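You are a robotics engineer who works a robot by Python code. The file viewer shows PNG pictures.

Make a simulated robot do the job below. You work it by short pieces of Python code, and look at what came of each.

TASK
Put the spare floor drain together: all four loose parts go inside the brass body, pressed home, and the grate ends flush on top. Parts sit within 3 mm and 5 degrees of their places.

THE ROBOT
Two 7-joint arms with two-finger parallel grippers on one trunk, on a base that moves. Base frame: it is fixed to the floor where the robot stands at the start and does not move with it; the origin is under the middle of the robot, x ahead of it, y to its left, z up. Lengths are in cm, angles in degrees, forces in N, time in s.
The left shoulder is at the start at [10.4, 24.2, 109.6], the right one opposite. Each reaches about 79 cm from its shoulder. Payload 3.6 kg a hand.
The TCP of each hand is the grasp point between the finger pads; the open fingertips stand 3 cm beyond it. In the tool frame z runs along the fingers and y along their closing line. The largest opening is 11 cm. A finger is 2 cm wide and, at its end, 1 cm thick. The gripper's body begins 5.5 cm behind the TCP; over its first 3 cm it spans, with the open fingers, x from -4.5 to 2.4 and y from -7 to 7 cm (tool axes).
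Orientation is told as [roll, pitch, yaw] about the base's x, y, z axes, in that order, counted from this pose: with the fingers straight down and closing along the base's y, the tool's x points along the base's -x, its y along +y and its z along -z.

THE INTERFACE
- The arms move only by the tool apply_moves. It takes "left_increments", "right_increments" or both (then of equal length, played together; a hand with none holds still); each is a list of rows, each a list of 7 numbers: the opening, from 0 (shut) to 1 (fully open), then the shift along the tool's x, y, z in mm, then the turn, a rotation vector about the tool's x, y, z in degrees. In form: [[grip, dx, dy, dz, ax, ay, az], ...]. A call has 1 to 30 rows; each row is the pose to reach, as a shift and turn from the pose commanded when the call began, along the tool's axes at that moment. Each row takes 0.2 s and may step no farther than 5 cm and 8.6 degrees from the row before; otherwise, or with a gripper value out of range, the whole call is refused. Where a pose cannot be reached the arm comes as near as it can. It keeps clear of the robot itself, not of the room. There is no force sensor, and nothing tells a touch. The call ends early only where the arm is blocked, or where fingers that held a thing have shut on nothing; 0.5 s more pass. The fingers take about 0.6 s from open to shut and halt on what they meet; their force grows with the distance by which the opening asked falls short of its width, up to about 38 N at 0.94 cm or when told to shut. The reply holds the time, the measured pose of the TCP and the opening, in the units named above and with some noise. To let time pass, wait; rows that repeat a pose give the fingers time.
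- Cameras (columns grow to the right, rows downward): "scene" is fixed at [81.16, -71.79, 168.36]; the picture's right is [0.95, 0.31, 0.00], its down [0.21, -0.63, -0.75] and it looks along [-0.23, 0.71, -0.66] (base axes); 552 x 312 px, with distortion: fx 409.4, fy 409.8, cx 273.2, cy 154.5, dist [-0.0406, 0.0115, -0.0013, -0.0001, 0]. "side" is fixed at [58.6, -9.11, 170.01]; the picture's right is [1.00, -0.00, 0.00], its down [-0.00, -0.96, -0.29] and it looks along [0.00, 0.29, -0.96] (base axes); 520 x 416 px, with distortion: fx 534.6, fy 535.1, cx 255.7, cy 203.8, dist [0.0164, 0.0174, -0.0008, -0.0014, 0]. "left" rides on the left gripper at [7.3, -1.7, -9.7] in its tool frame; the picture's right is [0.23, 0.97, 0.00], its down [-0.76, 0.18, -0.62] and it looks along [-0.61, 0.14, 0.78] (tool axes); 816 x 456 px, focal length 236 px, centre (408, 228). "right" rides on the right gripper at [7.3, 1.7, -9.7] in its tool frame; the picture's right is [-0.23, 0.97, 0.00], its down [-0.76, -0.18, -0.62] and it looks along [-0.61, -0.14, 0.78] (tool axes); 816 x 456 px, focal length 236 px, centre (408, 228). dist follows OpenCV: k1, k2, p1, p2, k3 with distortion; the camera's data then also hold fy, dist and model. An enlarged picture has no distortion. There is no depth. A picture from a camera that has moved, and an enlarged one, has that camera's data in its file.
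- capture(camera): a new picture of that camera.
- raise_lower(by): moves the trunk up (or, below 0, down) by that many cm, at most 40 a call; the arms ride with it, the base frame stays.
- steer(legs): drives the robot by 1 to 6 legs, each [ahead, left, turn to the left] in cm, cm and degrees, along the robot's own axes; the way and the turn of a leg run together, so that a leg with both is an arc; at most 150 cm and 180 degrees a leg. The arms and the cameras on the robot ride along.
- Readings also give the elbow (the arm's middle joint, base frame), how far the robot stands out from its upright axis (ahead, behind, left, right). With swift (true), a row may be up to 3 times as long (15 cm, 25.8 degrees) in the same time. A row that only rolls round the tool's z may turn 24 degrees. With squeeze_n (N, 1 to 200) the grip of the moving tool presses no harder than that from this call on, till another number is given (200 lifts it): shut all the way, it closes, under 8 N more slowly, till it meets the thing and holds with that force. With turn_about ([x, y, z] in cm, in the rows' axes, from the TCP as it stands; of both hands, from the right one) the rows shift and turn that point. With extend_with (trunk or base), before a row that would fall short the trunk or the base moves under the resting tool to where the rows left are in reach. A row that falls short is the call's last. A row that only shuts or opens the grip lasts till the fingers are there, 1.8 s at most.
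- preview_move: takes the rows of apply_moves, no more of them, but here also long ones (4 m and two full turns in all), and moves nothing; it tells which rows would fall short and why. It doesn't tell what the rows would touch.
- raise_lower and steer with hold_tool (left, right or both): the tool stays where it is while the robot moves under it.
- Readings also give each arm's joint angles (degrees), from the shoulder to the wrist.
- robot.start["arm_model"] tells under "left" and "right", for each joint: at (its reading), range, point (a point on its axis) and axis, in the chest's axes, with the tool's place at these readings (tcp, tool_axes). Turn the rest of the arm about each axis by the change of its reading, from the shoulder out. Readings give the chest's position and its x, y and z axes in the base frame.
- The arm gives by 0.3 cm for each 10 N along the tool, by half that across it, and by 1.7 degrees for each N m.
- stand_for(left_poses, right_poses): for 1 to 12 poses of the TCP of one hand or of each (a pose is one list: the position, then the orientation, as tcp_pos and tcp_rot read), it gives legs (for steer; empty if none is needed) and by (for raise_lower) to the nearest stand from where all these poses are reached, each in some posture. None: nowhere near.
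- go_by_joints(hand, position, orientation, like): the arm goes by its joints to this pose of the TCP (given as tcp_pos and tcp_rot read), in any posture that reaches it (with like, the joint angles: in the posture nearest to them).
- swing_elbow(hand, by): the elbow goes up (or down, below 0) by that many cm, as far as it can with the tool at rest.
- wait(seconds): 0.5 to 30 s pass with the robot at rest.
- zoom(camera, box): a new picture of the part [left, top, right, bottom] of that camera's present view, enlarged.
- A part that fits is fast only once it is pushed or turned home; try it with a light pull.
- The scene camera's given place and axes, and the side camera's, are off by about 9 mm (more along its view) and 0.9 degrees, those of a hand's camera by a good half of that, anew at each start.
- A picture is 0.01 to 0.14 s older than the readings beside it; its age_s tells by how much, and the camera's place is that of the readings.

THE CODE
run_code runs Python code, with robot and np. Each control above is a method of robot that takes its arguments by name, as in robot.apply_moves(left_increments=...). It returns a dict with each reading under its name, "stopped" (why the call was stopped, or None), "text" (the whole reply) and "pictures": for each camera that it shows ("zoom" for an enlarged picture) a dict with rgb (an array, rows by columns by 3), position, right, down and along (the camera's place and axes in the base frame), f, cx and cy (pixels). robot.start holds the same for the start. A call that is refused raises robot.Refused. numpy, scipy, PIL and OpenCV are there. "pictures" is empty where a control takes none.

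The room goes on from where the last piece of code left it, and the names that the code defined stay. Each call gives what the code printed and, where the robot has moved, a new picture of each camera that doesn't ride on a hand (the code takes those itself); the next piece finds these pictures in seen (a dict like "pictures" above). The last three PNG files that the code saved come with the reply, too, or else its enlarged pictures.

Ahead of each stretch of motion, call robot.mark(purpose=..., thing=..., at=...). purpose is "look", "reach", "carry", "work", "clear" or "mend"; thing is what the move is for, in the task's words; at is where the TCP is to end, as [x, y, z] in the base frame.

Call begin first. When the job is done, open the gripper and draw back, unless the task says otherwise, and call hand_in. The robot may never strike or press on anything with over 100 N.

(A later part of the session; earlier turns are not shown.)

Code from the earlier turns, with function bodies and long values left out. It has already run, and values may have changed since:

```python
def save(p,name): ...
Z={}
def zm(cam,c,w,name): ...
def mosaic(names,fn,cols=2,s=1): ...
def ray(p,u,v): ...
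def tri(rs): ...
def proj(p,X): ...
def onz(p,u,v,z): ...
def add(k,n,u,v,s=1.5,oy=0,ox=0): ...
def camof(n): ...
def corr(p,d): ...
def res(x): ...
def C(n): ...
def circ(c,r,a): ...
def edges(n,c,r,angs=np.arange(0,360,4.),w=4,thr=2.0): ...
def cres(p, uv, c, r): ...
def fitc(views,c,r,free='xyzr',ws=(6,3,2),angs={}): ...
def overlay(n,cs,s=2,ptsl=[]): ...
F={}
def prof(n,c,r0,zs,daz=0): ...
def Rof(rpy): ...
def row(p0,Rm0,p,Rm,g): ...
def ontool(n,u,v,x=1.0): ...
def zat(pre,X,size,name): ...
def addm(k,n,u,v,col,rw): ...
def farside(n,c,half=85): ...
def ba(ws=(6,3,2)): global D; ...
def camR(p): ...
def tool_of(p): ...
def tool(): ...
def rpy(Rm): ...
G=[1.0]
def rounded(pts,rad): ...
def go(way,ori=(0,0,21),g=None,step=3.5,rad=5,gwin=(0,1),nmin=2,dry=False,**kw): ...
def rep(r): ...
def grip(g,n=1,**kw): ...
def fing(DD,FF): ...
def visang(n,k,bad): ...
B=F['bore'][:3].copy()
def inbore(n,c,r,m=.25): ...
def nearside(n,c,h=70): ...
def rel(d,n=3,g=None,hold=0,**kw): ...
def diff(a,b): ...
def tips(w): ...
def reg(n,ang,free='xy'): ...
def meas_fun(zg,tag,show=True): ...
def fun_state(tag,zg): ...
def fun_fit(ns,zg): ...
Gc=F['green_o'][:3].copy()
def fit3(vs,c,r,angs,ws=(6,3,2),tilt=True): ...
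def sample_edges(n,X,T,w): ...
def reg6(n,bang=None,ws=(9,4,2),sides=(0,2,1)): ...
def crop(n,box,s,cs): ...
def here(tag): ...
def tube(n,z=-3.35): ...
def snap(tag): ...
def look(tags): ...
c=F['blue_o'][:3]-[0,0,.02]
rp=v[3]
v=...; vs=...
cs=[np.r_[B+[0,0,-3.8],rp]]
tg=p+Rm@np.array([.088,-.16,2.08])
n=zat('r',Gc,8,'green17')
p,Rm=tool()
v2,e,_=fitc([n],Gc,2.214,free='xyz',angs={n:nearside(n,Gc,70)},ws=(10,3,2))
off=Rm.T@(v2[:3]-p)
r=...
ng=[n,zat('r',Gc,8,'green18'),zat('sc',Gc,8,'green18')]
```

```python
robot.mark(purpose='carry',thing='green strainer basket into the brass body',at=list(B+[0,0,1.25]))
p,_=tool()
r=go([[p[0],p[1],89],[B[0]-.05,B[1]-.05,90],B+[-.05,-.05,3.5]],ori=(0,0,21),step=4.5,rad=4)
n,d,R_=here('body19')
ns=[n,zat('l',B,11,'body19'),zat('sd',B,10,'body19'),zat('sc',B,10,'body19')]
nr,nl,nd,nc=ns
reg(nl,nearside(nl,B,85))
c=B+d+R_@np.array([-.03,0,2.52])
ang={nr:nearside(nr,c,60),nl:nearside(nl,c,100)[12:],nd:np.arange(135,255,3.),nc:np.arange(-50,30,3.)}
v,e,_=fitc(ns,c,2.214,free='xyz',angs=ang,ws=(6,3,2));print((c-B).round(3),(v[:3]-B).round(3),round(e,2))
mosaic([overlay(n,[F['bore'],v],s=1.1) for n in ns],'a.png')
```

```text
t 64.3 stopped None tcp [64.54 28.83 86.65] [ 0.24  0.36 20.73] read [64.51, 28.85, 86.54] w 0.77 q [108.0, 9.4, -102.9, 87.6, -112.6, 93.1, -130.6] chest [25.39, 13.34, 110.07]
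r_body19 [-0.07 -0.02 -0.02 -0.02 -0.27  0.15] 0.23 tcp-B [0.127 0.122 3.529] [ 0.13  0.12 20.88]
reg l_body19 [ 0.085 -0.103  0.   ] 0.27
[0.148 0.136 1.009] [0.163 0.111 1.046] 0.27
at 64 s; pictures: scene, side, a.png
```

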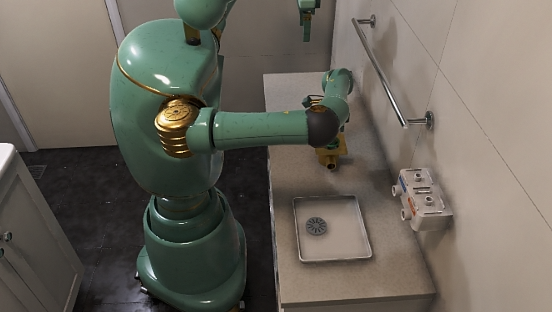

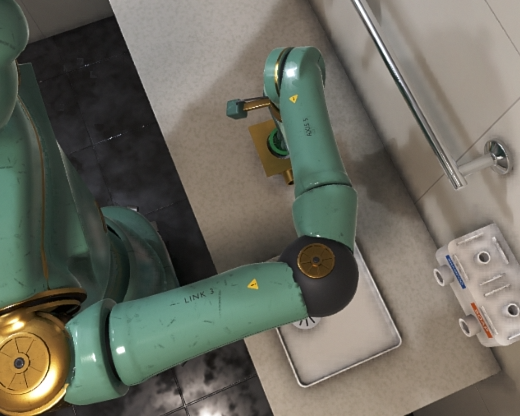

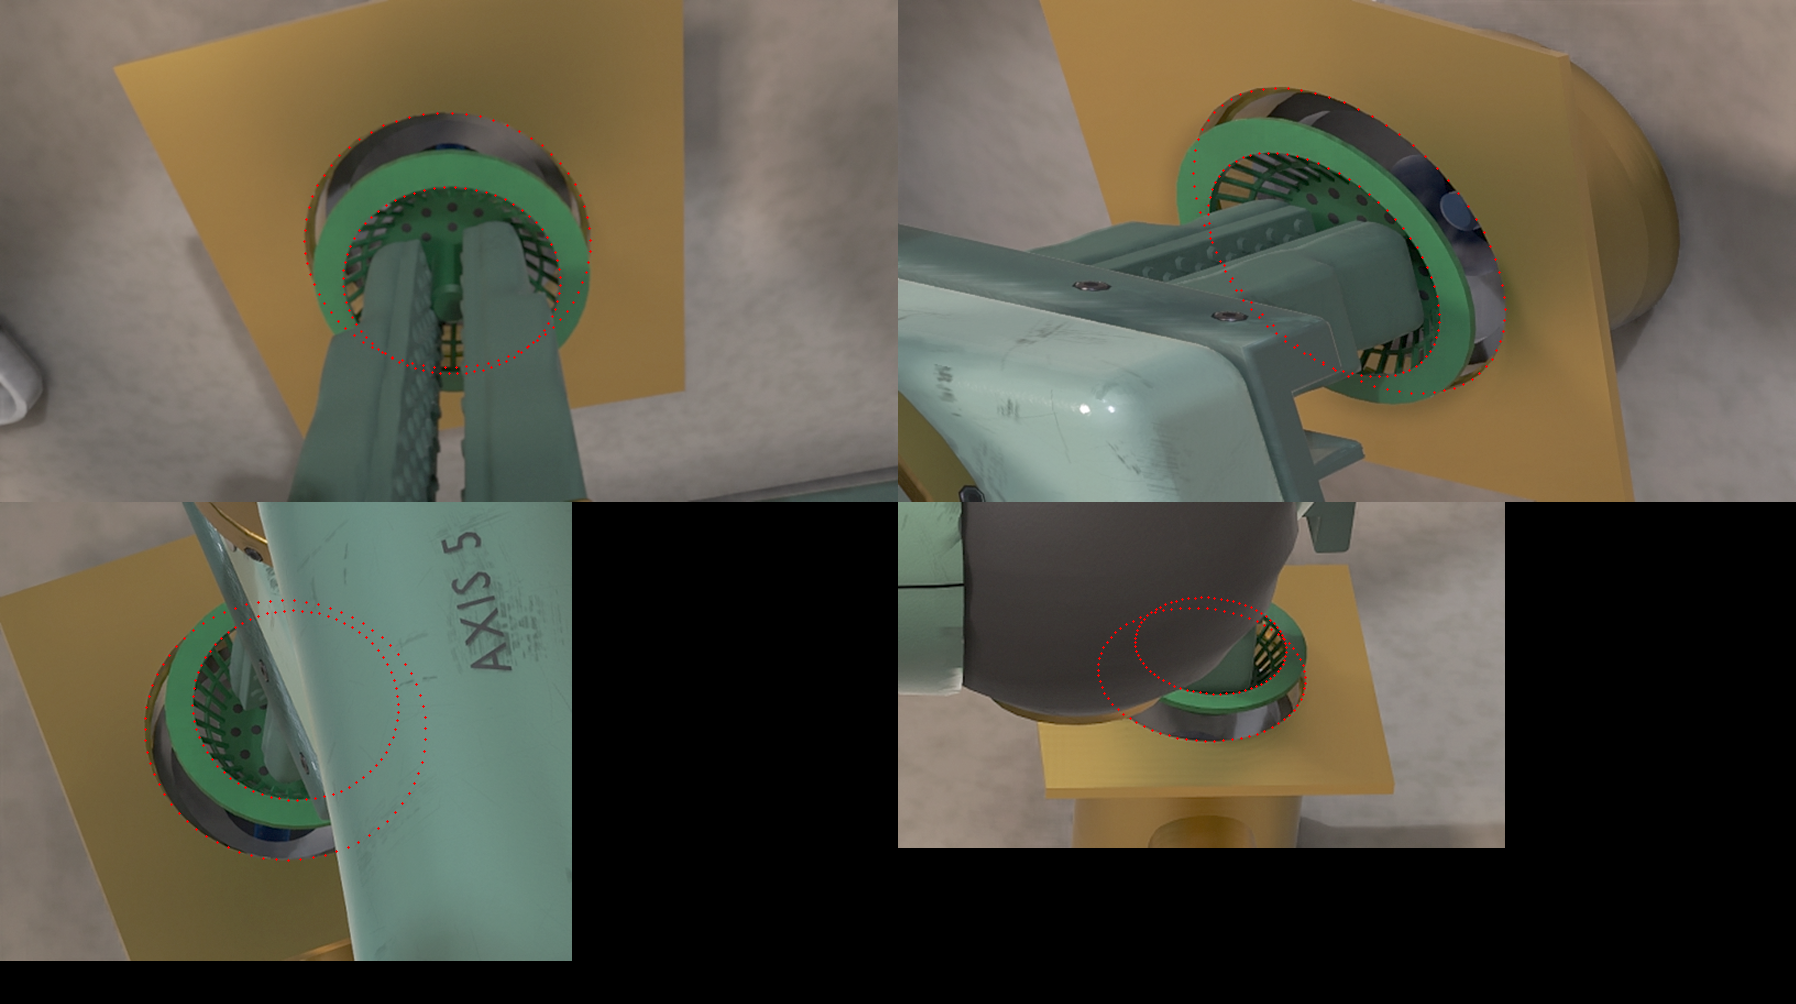

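```python
p,Rm=tool()
rows=[row(p,Rm,p+np.array(d),Rm,0) for d in([-.08,-.05,-.2],[-.15,-.1,-.55],[-.15,-.1,-.95],[-.15,-.1,-1.35],[-.15,-.1,-1.75],[-.15,-.1,-2.0])]
r=robot.apply_moves(right_increments=rows);rep(r);snap('g0')
robot.mark(purpose='work',thing='press the green strainer basket home',at=list(B+[0,0,1.2]))
r=rel([0,0,-1.15],n=4,hold=2);snap('g1')
def look(tags):
    for t in tags:
        x,e=reg6('r_'+t);p_,R_=tool_of(Z['r_'+t]);print(t,round(e,2),'tcp-B',(p_-B).round(3),rpy(R_).round(2))
look(['g0','g1'])
mosaic([diff('sc_g0','sc_g1'),diff('r_g0','r_g1'),'r_g1'],'b.png',s=1.1)
```

```text
t 65.8 stopped None tcp [64.45 28.54 84.68] [ 0.15  0.29 20.87] read [64.46, 28.76, 84.55] w 0.77 q [105.9, 9.4, -104.0, 87.6, -113.8, 91.2, -129.4] chest [25.4, 13.34, 110.07]
t 67.0 stopped None tcp [64.33 28.71 84.32] [ 0.23  0.13 20.81] read [64.25, 28.69, 84.2] w 0.77 q [105.5, 9.2, -104.2, 87.2, -114.0, 90.8, -129.3] chest [25.34, 13.23, 110.04]
g0 0.14 tcp-B [ 0.051 -0.026  1.495] [ 0.11  0.16 20.91]
g1 0.14 tcp-B [ 0.005 -0.016  1.174] [ 0.18  0.05 20.81]
at 67 s; pictures: scene, side, b.png
```

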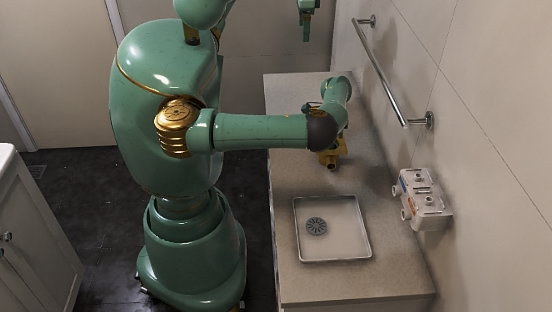

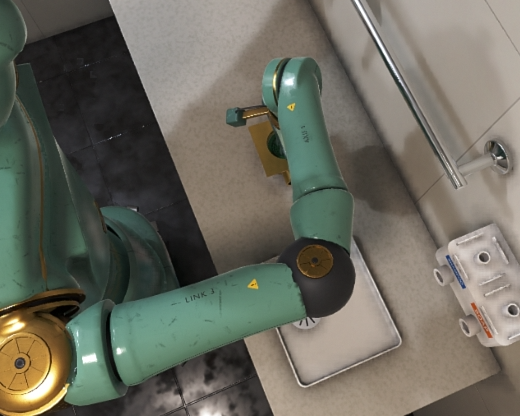

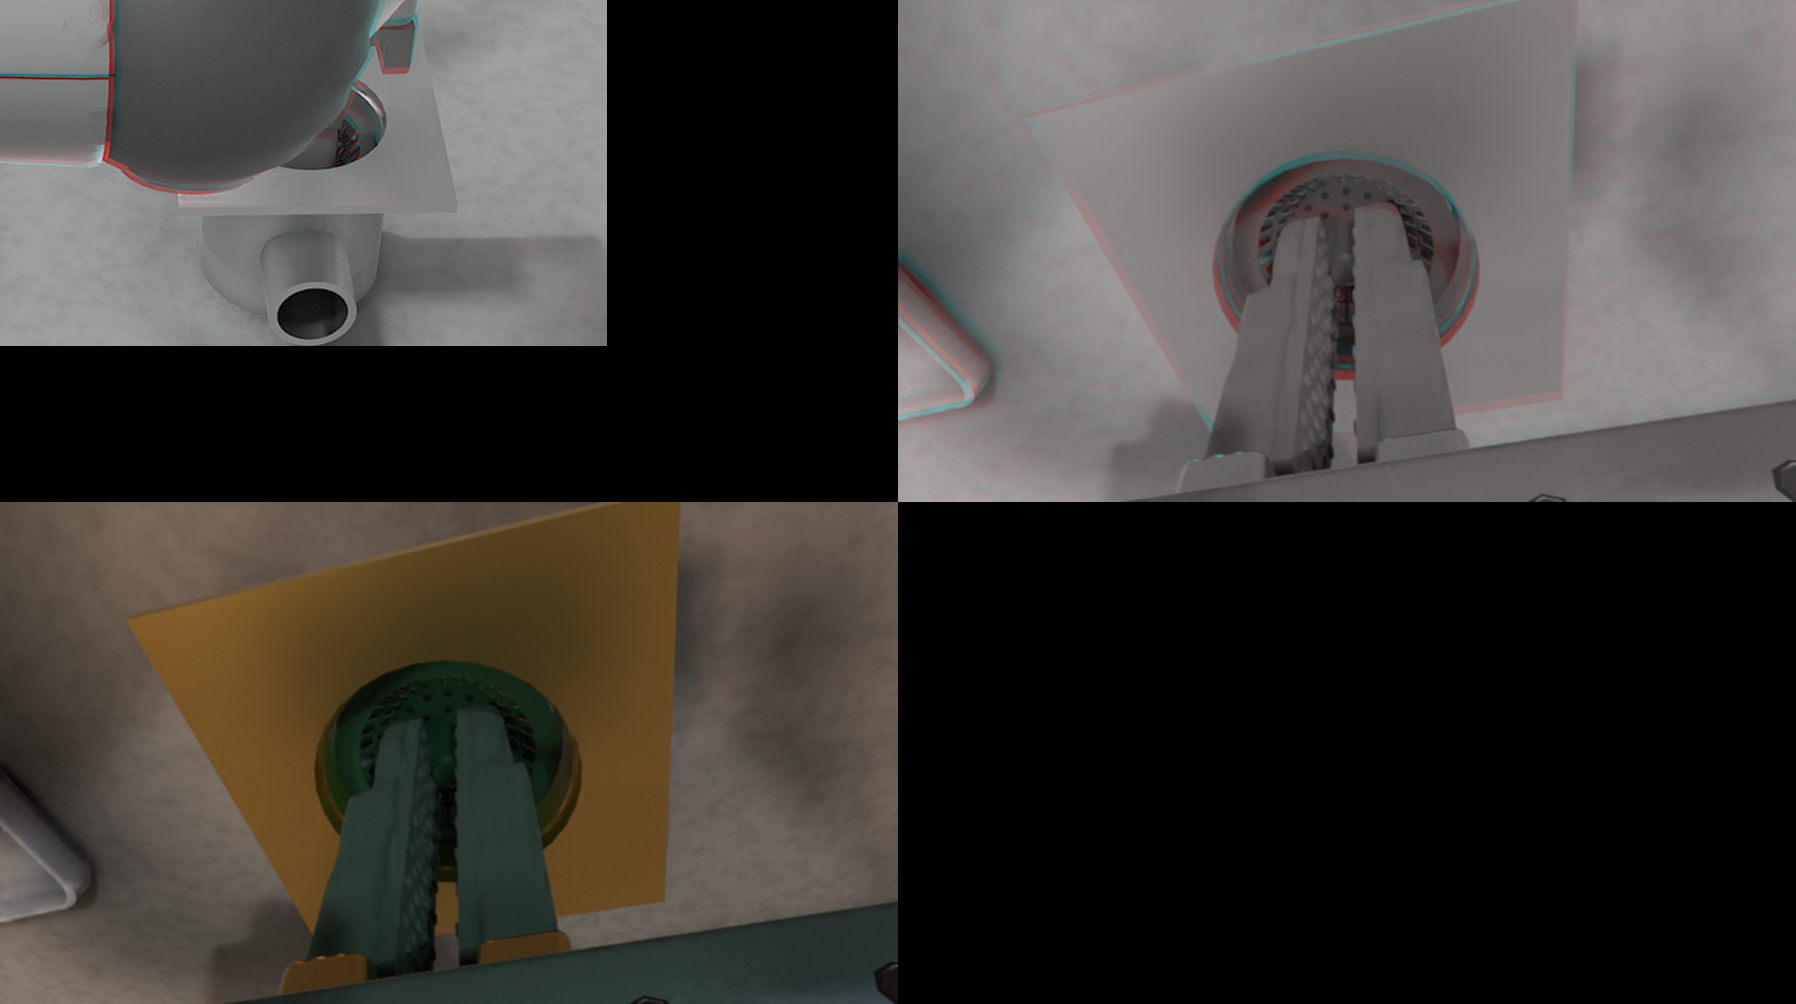

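```python
robot.mark(purpose='work',thing='light pull on the green strainer basket',at=list(B+[0,0,1.3]))
r=rel([0,0,.98],n=4,hold=3);snap('g2')
look(['g2'])
mosaic([diff('sc_g1','sc_g2'),diff('r_g1','r_g2')],'b.png',s=1.1)
```

```text
t 68.5 stopped None tcp [64.47 28.63 84.43] [ 0.08  0.26 20.76] read [64.42, 28.83, 84.25] w 0.77 q [105.8, 9.2, -104.2, 87.3, -113.7, 90.9, -129.4] chest [25.34, 13.35, 110.02]
g2 0.15 tcp-B [0.079 0.035 1.264] [ 0.09  0.15 20.88]
at 69 s; pictures: scene, side, b.png
```

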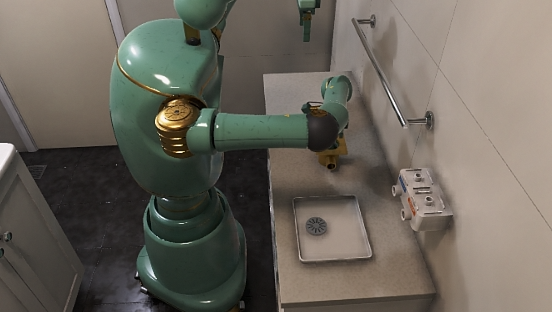

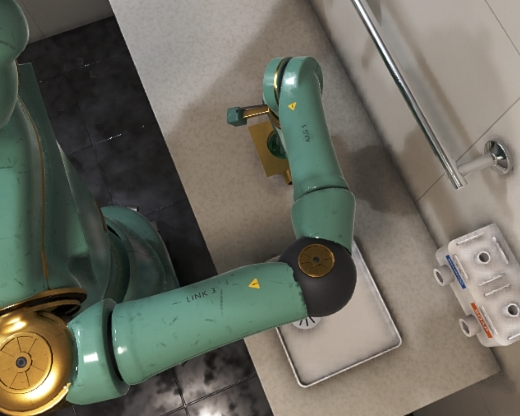

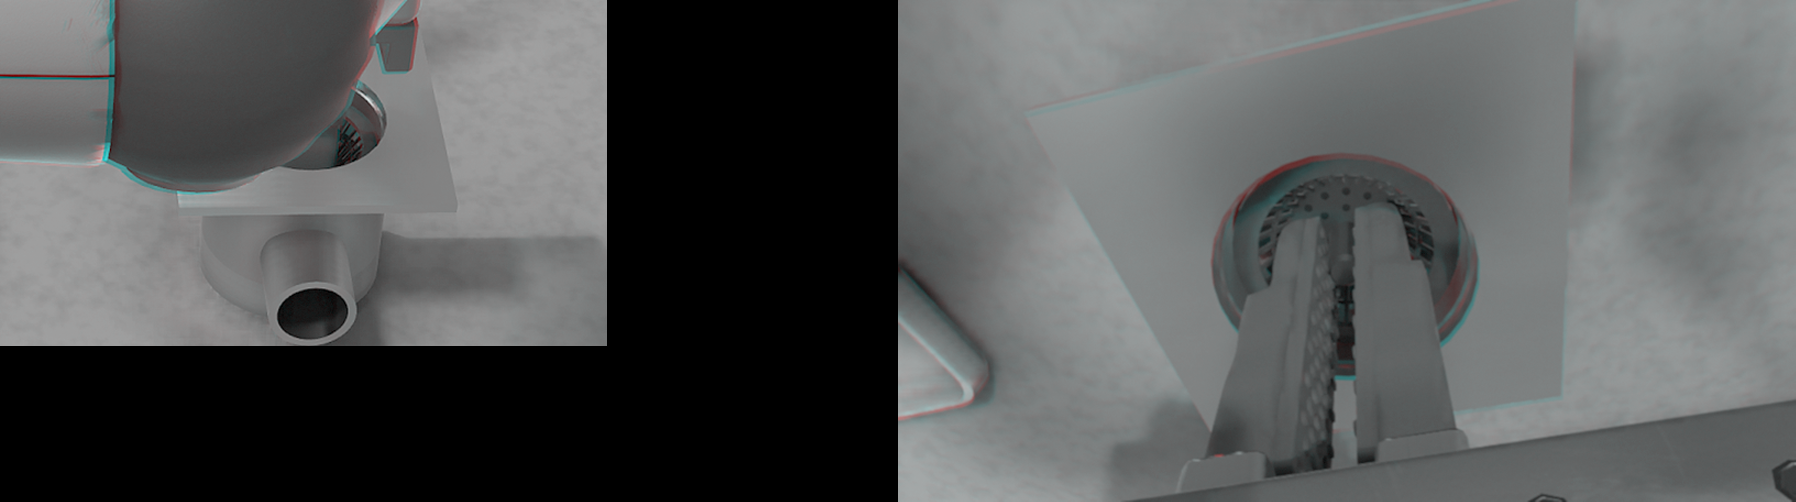

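```python
robot.mark(purpose='work',thing='lift the green strainer basket clear and press it home again',at=list(B+[0,0,1.2]))
p,Rm=tool()
zs=[.25,.8,1.35,1.6,1.35,.9,.5,.15,-.2,-.55,-.9,-1.2,-1.2]
rows=[row(p,Rm,p+np.array([-.1,-.03,z]),Rm,0) for z in zs]
r=robot.apply_moves(right_increments=rows,squeeze_n=38);rep(r);snap('g3')
r=rel([0,0,1.15],n=4,hold=3);snap('g4')
look(['g3','g4'])
mosaic([diff('sc_g3','sc_g4'),diff('r_g3','r_g4'),diff('sc_g1','sc_g3'),diff('r_g1','r_g3')],'b.png',s=1.1)
```

```text
t 71.2 stopped None tcp [64.36 28.68 84.05] [ 0.25 -0.06 20.82] read [64.32, 28.74, 83.96] w 0.77 q [105.5, 9.2, -104.5, 87.4, -113.9, 90.2, -128.8] chest [25.26, 13.27, 110.05]
t 72.7 stopped None tcp [64.36 28.57 84.54] [ 0.18  0.24 20.88] read [64.37, 28.7, 84.23] w 0.78 q [106.0, 9.2, -104.4, 87.5, -113.5, 90.6, -129.0] chest [25.38, 13.29, 110.08]
g3 0.16 tcp-B [-0.072  0.02   1.036] [ 0.29 -0.14 20.87]
g4 0.17 tcp-B [-0.021  0.02   1.263] [ 0.16  0.13 20.91]
at 73 s; pictures: scene, side, b.png
```

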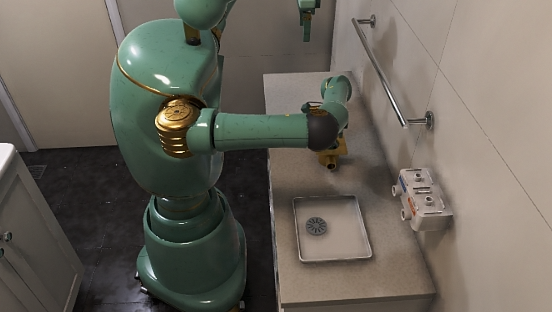

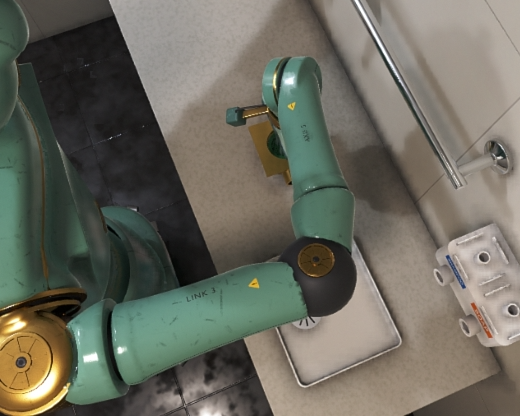

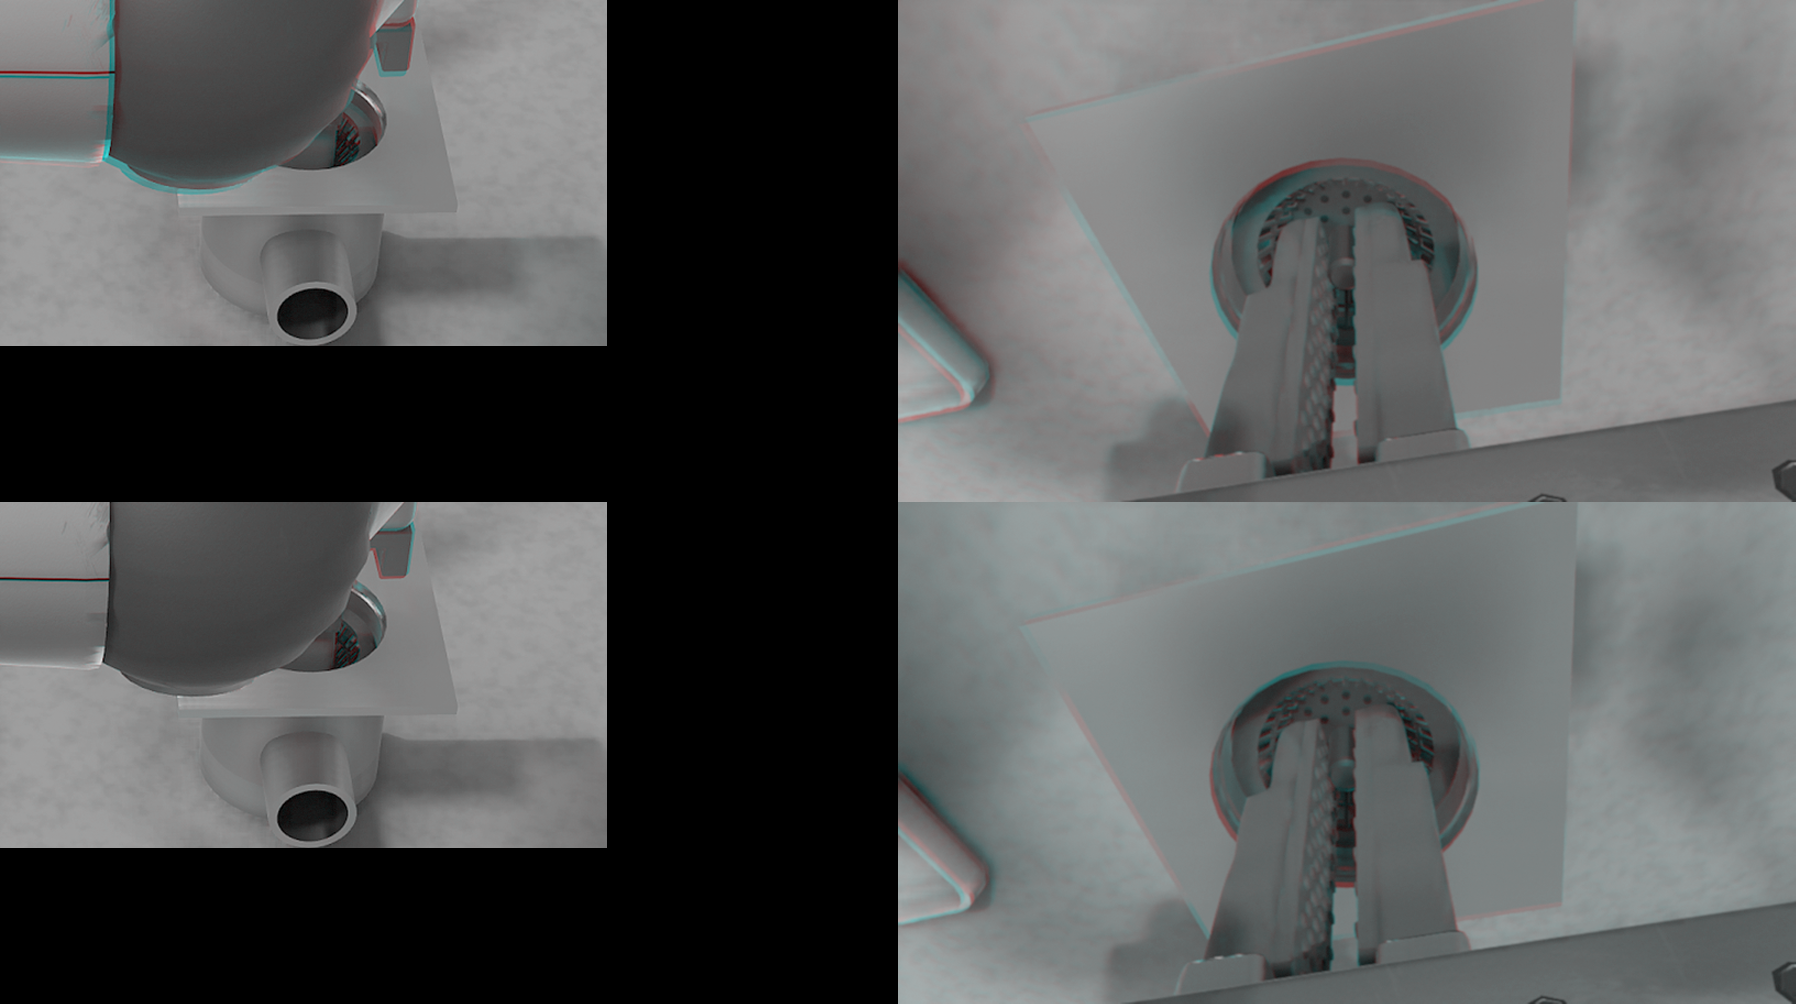

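```python
p,Rm=tool()
rows=[row(p,Rm,p+np.array([0,0,z]),Rm,0) for z in [.3,.55,.3,-.1,-.5,-.9,-.9]]
r=robot.apply_moves(right_increments=rows);rep(r);snap('g5')
robot.mark(purpose='clear',thing='green strainer basket',at=list(B+[0,0,6]))
r=robot.apply_moves(right_increments=[[0,0,0,-3,0,0,0],[0,0,0,-5.5,0,0,0],[.125,0,0,-5.5,0,0,0]]);G[0]=.125;rep(r)
# grate profile from stored pictures
Tc=F['grate'][:3].copy()
for n in['sc_grate','r_grate','l_tray','r_grate1']: 
    pk,t=prof(n,Tc,3.004,np.arange(.2,-1.4,-.02),180);print(n,t,[(float(a),float(b)) for a,b in pk])
robot.mark(purpose='reach',thing='grate',at=list(Tc+[0,0,2.6]))
p,_=tool()
r=go([[p[0],p[1],89.5],[Tc[0],Tc[1],87.5],Tc+[0,0,4.2]],g=.68,step=4.5,rad=5,gwin=(.35,.7))
ng=[zat('r',Tc,11,'grate20'),zat('sc',Tc,11,'grate20')]
ns=[zat('l',B,10,'body20'),zat('sd',B,8,'body20'),zat('sc',B,7,'body20')]
p,Rm=tool()
v2,e,_=fitc([ng[0]],Tc,3.004,free='xy',angs={ng[0]:farside(ng[0],Tc,80)},ws=(10,3,2));print(v2,e,Rm.T@(v2[:3]-p))
for n in ns: reg(n,np.arange(0,360,4.),free='xyz' if n[0]=='l' else 'xy')
c=B-[0,0,1.3]
x=fit3(ns,c,2.214,{n:inbore(n,c,2.214) for n in ns},ws=(4,))
mosaic([overlay(n,[F['grate']],s=1,ptsl=tips(7.48)) for n in ng]+[overlay(n,[F['bore'],np.r_[c,2.214]],s=1) for n in ns],'a.png')
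```

```text
t 74.2 stopped None tcp [64.23 28.63 84.15] [ 0.2  -0.   20.75] read [64.22, 28.7, 84.06] w 0.78 q [105.6, 9.1, -104.6, 87.4, -113.7, 90.2, -128.7] chest [25.21, 13.2, 109.97]
t 75.3 stopped None tcp [64.21 28.64 84.13] [ 1.400e-01 -2.000e-02  2.075e+01] read [64.2, 28.71, 84.04] w 1.02 q [105.8, 9.1, -104.7, 87.7, -113.8, 90.2, -128.4] chest [25.34, 13.44, 110.06]
sc_grate 1.306 [(0.0, 4.0), (-0.4, 3.4), (-0.82, 15.7), (-0.94, 3.4), (-1.18, 3.1)]
r_grate 1.305 [(0.02, 6.4), (-0.8, 21.2), (-0.92, 6.3), (-1.28, 2.5), (-1.32, 2.5)]
l_tray 1.151 [(0.06, 4.5), (-0.34, 6.9), (-0.54, 2.5), (-0.8, 8.8), (-1.04, 8.1), (-1.24, 3.3)]
r_grate1 2.027 [(0.02, 5.3), (-0.36, 0.9), (-0.72, 9.6), (-1.1, 2.0)]
t 78.3 stopped None tcp [67.67 -0.12 81.55] [ 0.12  0.09 21.03] read [67.68, -0.34, 81.4] w 1.45 q [109.6, 61.6, -115.5, 122.2, -123.0, 84.7, -143.1] chest [25.35, 13.42, 110.02]
[67.49032799 -0.30240065 77.36023773  3.004     ] 0.18348386948687215 [ 0.18865977 -0.11118415  4.19544212]
reg l_body20 [ 0.14  -0.133 -0.066] 0.28
reg sd_body20 [ 0.01  -0.025  0.   ] 0.26
reg sc_body20 [ 0.025 -0.015  0.   ] 0.48
centre [-0.01   0.015 -1.23 ] tilt [-1.34 -0.19] res 0.78
at 80 s; pictures: scene, side, a.png
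```

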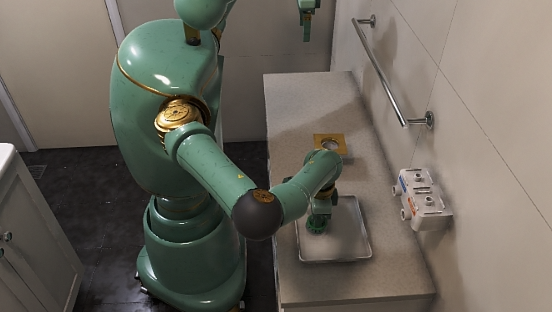

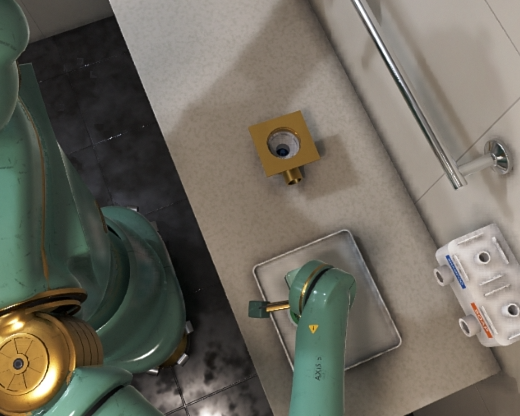

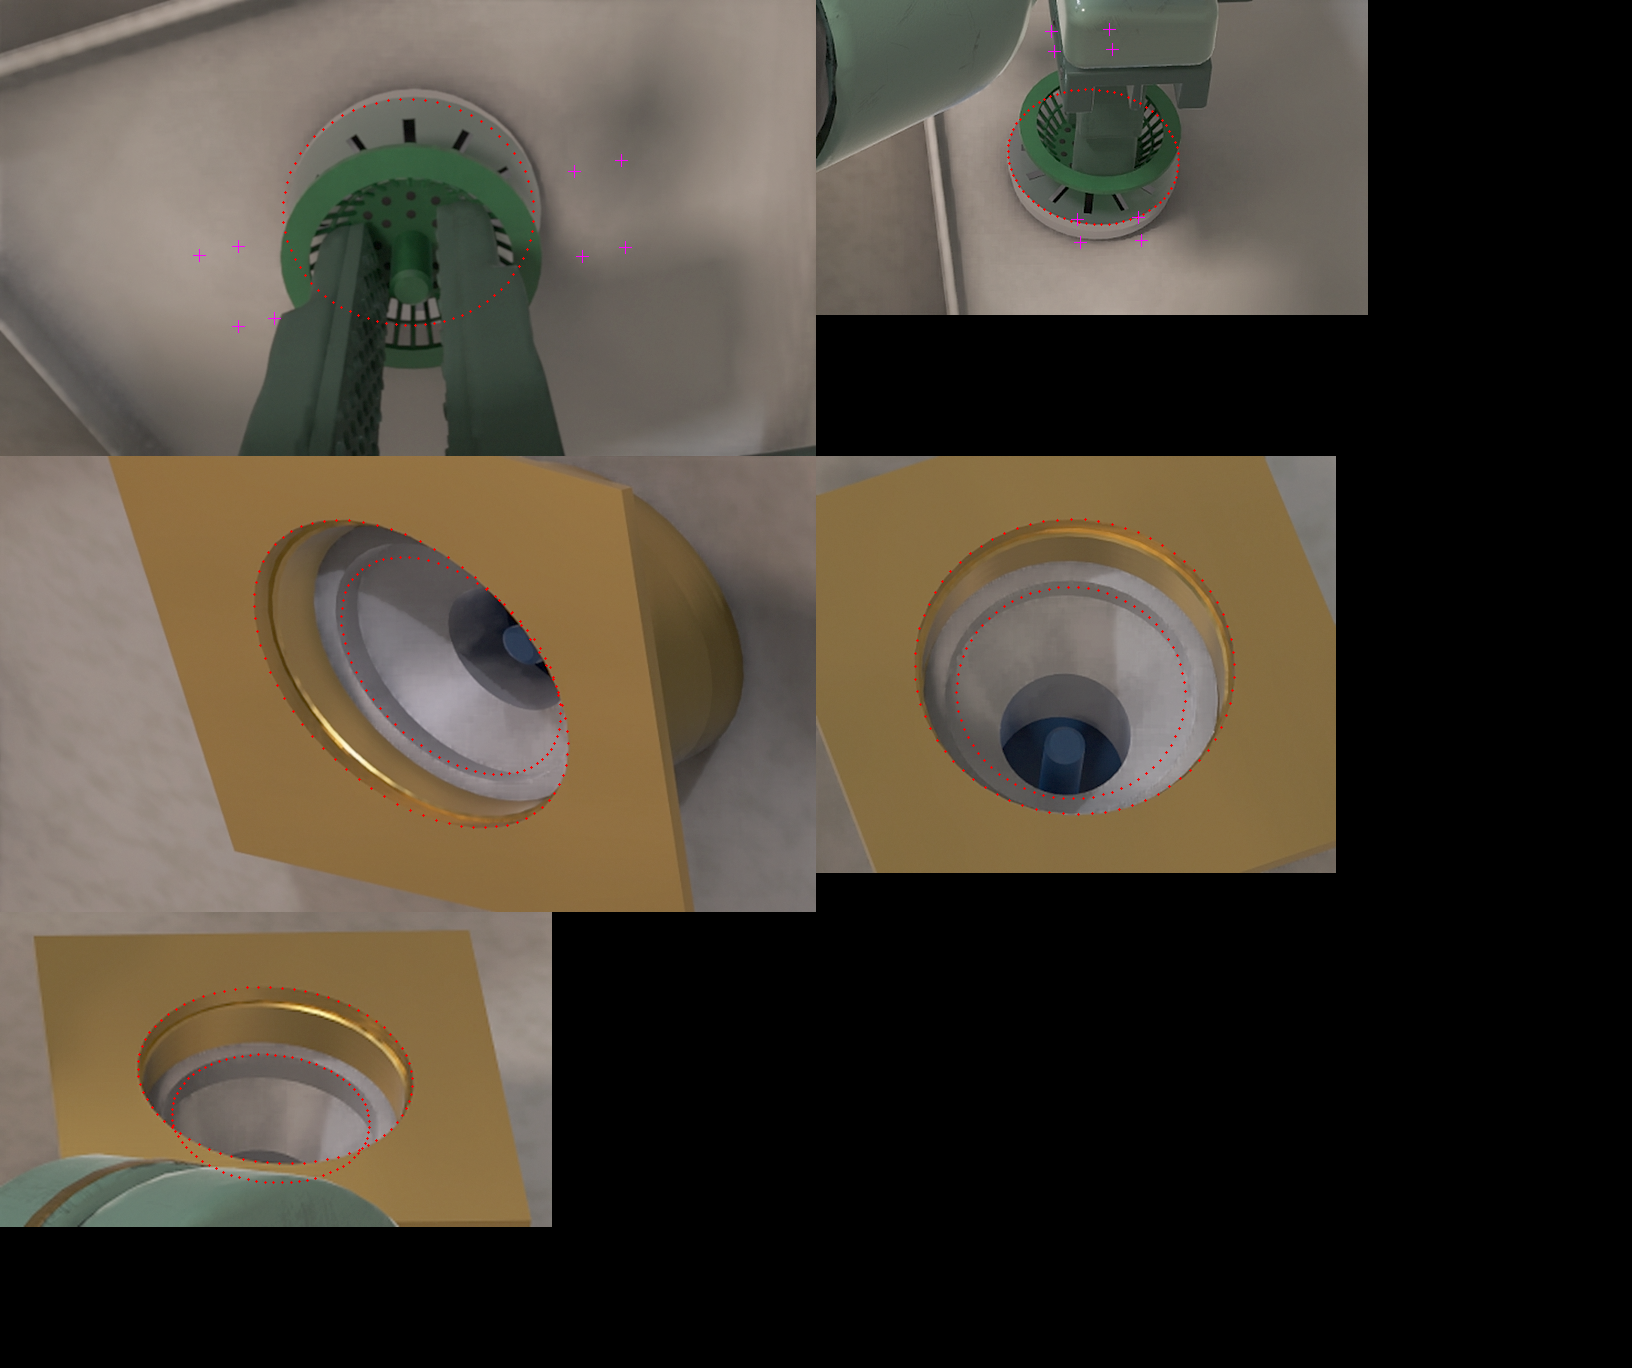

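```python
p,Rm=tool()
c=p+Rm@np.array([0,0,2.8])
n='r_grate20'
v2,e,_=fitc([n],c,2.214,free='xyz',angs={n:np.r_[nearside(n,c,70),farside(n,c,10)]},ws=(10,3,2));print(v2,e,Rm.T@(v2[:3]-p))
ns=[zat('sc',Tc+[0,0,1],7,'g21'),zat('r',Tc+[0,0,1],8,'g21'),zat('l',Tc+[0,0,1],12,'g21')]
v,e,_=fitc([ns[0]],Tc+[0,0,1.33],2.214,free='xy',angs={ns[0]:np.r_[np.arange(150,240,3.),np.arange(-30,50,3.)]},ws=(8,3,2));print(v[:3]-Tc,e)
mosaic([overlay(n,[F['grate'],v],s=1.1) for n in ns],'a.png')
```

```text
[67.98338794 -0.14296775 78.79291269  2.214     ] 0.36339823094373624 [-0.26915419  0.04983462  2.70349038]
[-0.06049131 -0.18451837  1.33      ] 0.5271965559624225
at 82 s; pictures: a.png
```

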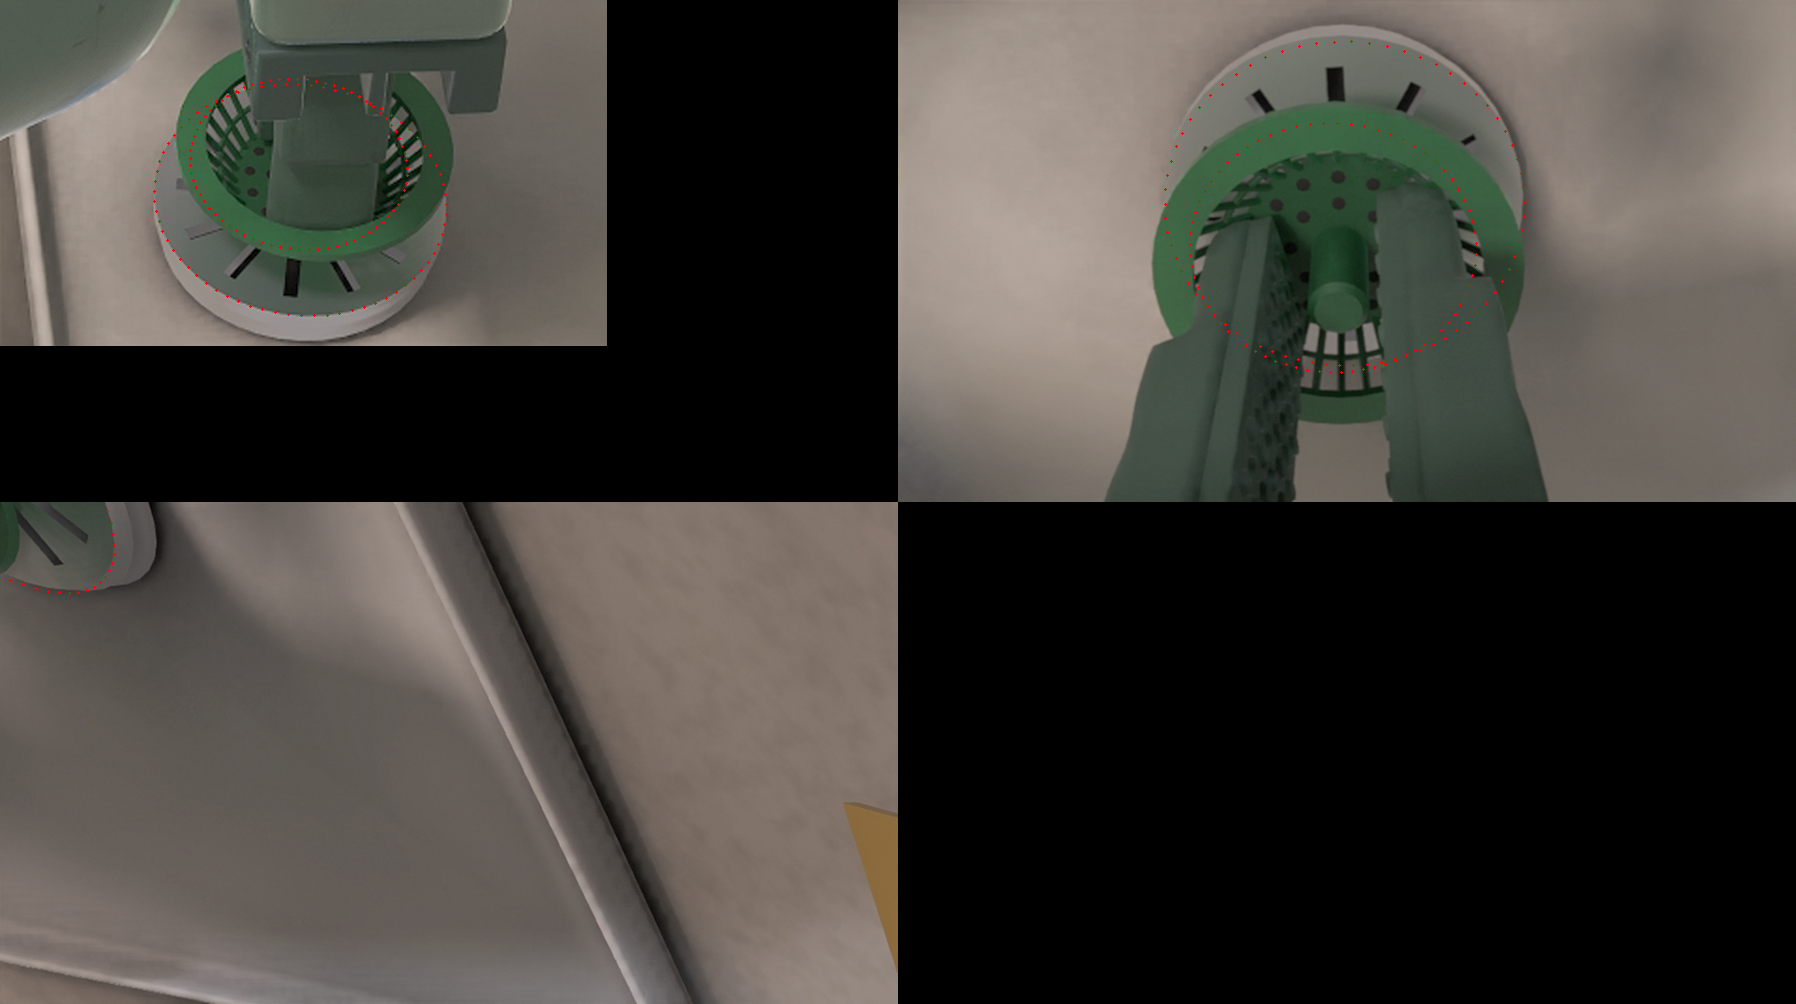

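```python
robot.mark(purpose='mend',thing='green strainer basket, carried out on the fingers: grip its post again',at=list(Tc+[.2,0,4.15]))
r=grip(.11,squeeze_n=30)
n=zat('r',Tc+[0,0,1],8,'g22');n2=zat('sc',Tc+[0,0,1],7,'g22')
p,Rm=tool_of(Z[n])
c=p+Rm@np.array([-.2,0.05,2.78])
v2,e,_=fitc([n],c,2.214,free='xyz',angs={n:np.r_[nearside(n,c,70),farside(n,c,10)]},ws=(10,3,2));off=Rm.T@(v2[:3]-p);print(v2,e,off)
mosaic([overlay(n,[F['grate'],v2],s=1.1) for n in (n,n2)],'a.png')
```

```text
t 83.0 stopped None tcp [67.74 -0.28 81.51] [ 0.11  0.25 20.91] read [67.78, -0.11, 81.52] w 1.16 q [109.5, 61.4, -115.3, 122.0, -122.8, 85.0, -143.3] chest [25.35, 13.43, 110.02]
[67.85782804 -0.26653692 78.52356019  2.214     ] 0.43286816625992575 [-0.12809991 -0.0345424   2.9810097 ]
at 83 s; pictures: scene, side, a.png
```

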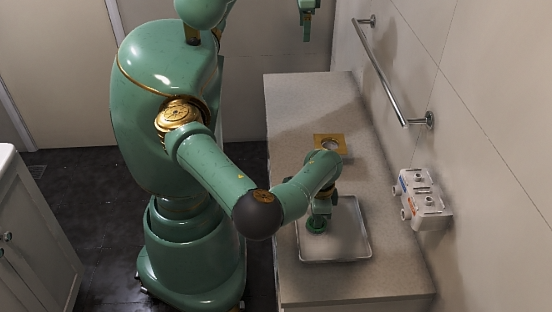

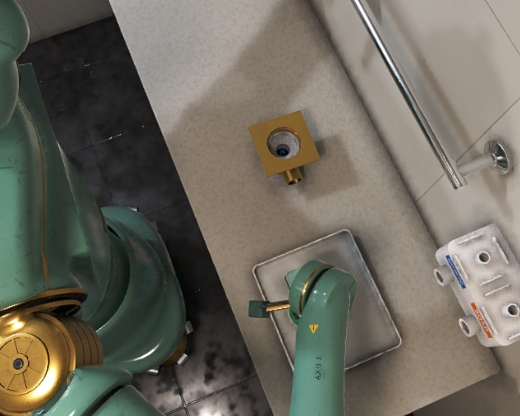

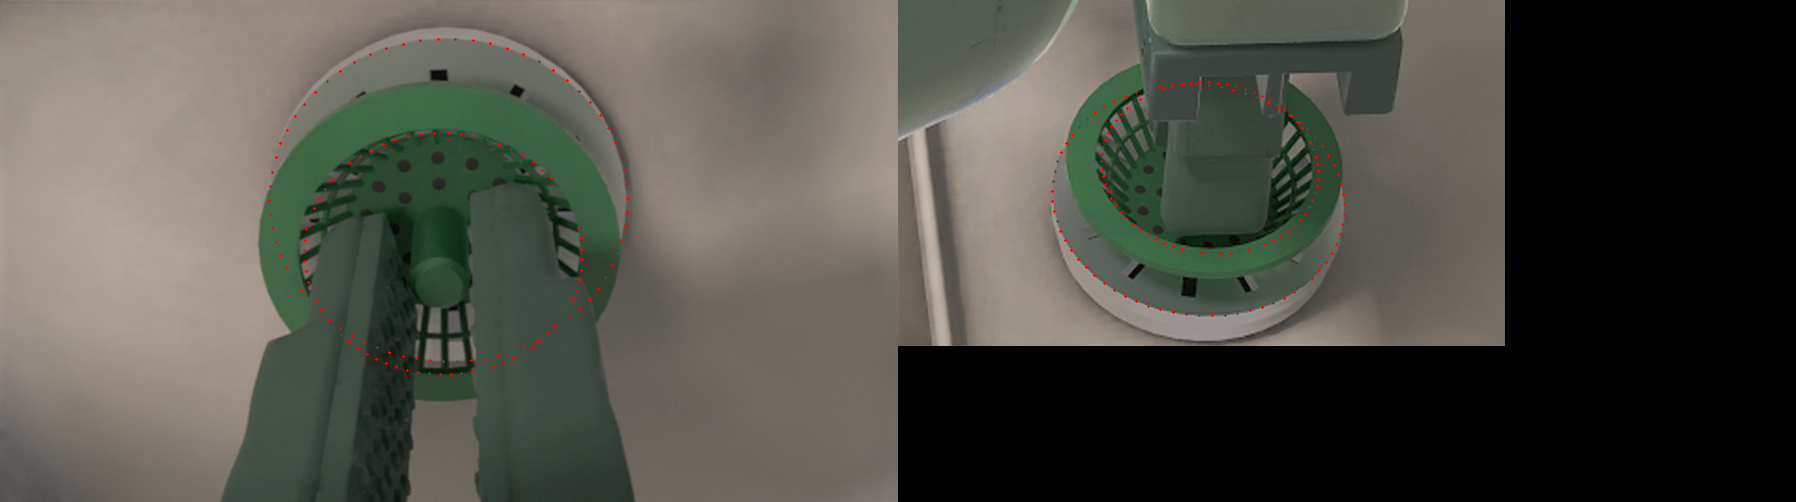

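```python
r=grip(0,squeeze_n=35)
robot.mark(purpose='mend',thing='green strainer basket back into the brass body',at=list(B+[0,0,1.5]))
p,_=tool()
if .6<r['right_grip_width']<.95:
    r=go([[p[0],p[1],89.3],[B[0]-.1,B[1]-.1,90],B+[-.1,-.1,3.8]],ori=(0,0,21),step=4.5,rad=4)
n,d,R_=here('body23')
ns=[n,zat('l',B,11,'body23'),zat('sd',B,10,'body23'),zat('sc',B,10,'body23')]
nr,nl,nd,nc=ns
reg(nl,nearside(nl,B,85))
c=B+d+R_@np.array([0,0,2.8])
ang={nr:nearside(nr,c,60),nl:nearside(nl,c,100)[12:],nd:np.arange(135,255,3.),nc:np.arange(-50,30,3.)}
v,e,_=fitc(ns,c,2.214,free='xyz',angs=ang,ws=(6,3,2));print((c-B).round(3),(v[:3]-B).round(3),round(e,2))
x=fit3(ns,v[:3],2.214,ang,ws=(3,))
mosaic([overlay(n,[F['bore'],v],s=1.1) for n in ns],'a.png')
```

```text
t 83.6 stopped None tcp [67.79 -0.25 81.49] [ 0.11  0.28 20.91] read [67.82, -0.09, 81.5] w 0.78 q [109.5, 61.3, -115.2, 121.8, -122.7, 84.9, -143.4] chest [25.35, 13.43, 110.02]
t 86.7 stopped None tcp [64.14 28.58 86.86] [-0.24 -0.36 20.98] read [64.19, 28.57, 86.78] w 0.78 q [109.3, 9.5, -103.9, 89.2, -112.0, 92.4, -129.0] chest [25.35, 13.44, 110.02]
r_body23 [-0.01  0.05 -0.05 -0.02 -0.13  0.06] 0.19 tcp-B [-0.24  -0.072  3.693] [-0.31 -0.47 21.04]
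reg l_body23 [ 0.091 -0.099  0.   ] 0.22
[-0.214 -0.078  0.893] [-0.278 -0.12   0.937] 0.26
centre [-0.274 -0.123  0.941] tilt [-0.16 -0.43] res 0.24
at 87 s; pictures: scene, side, a.png
```

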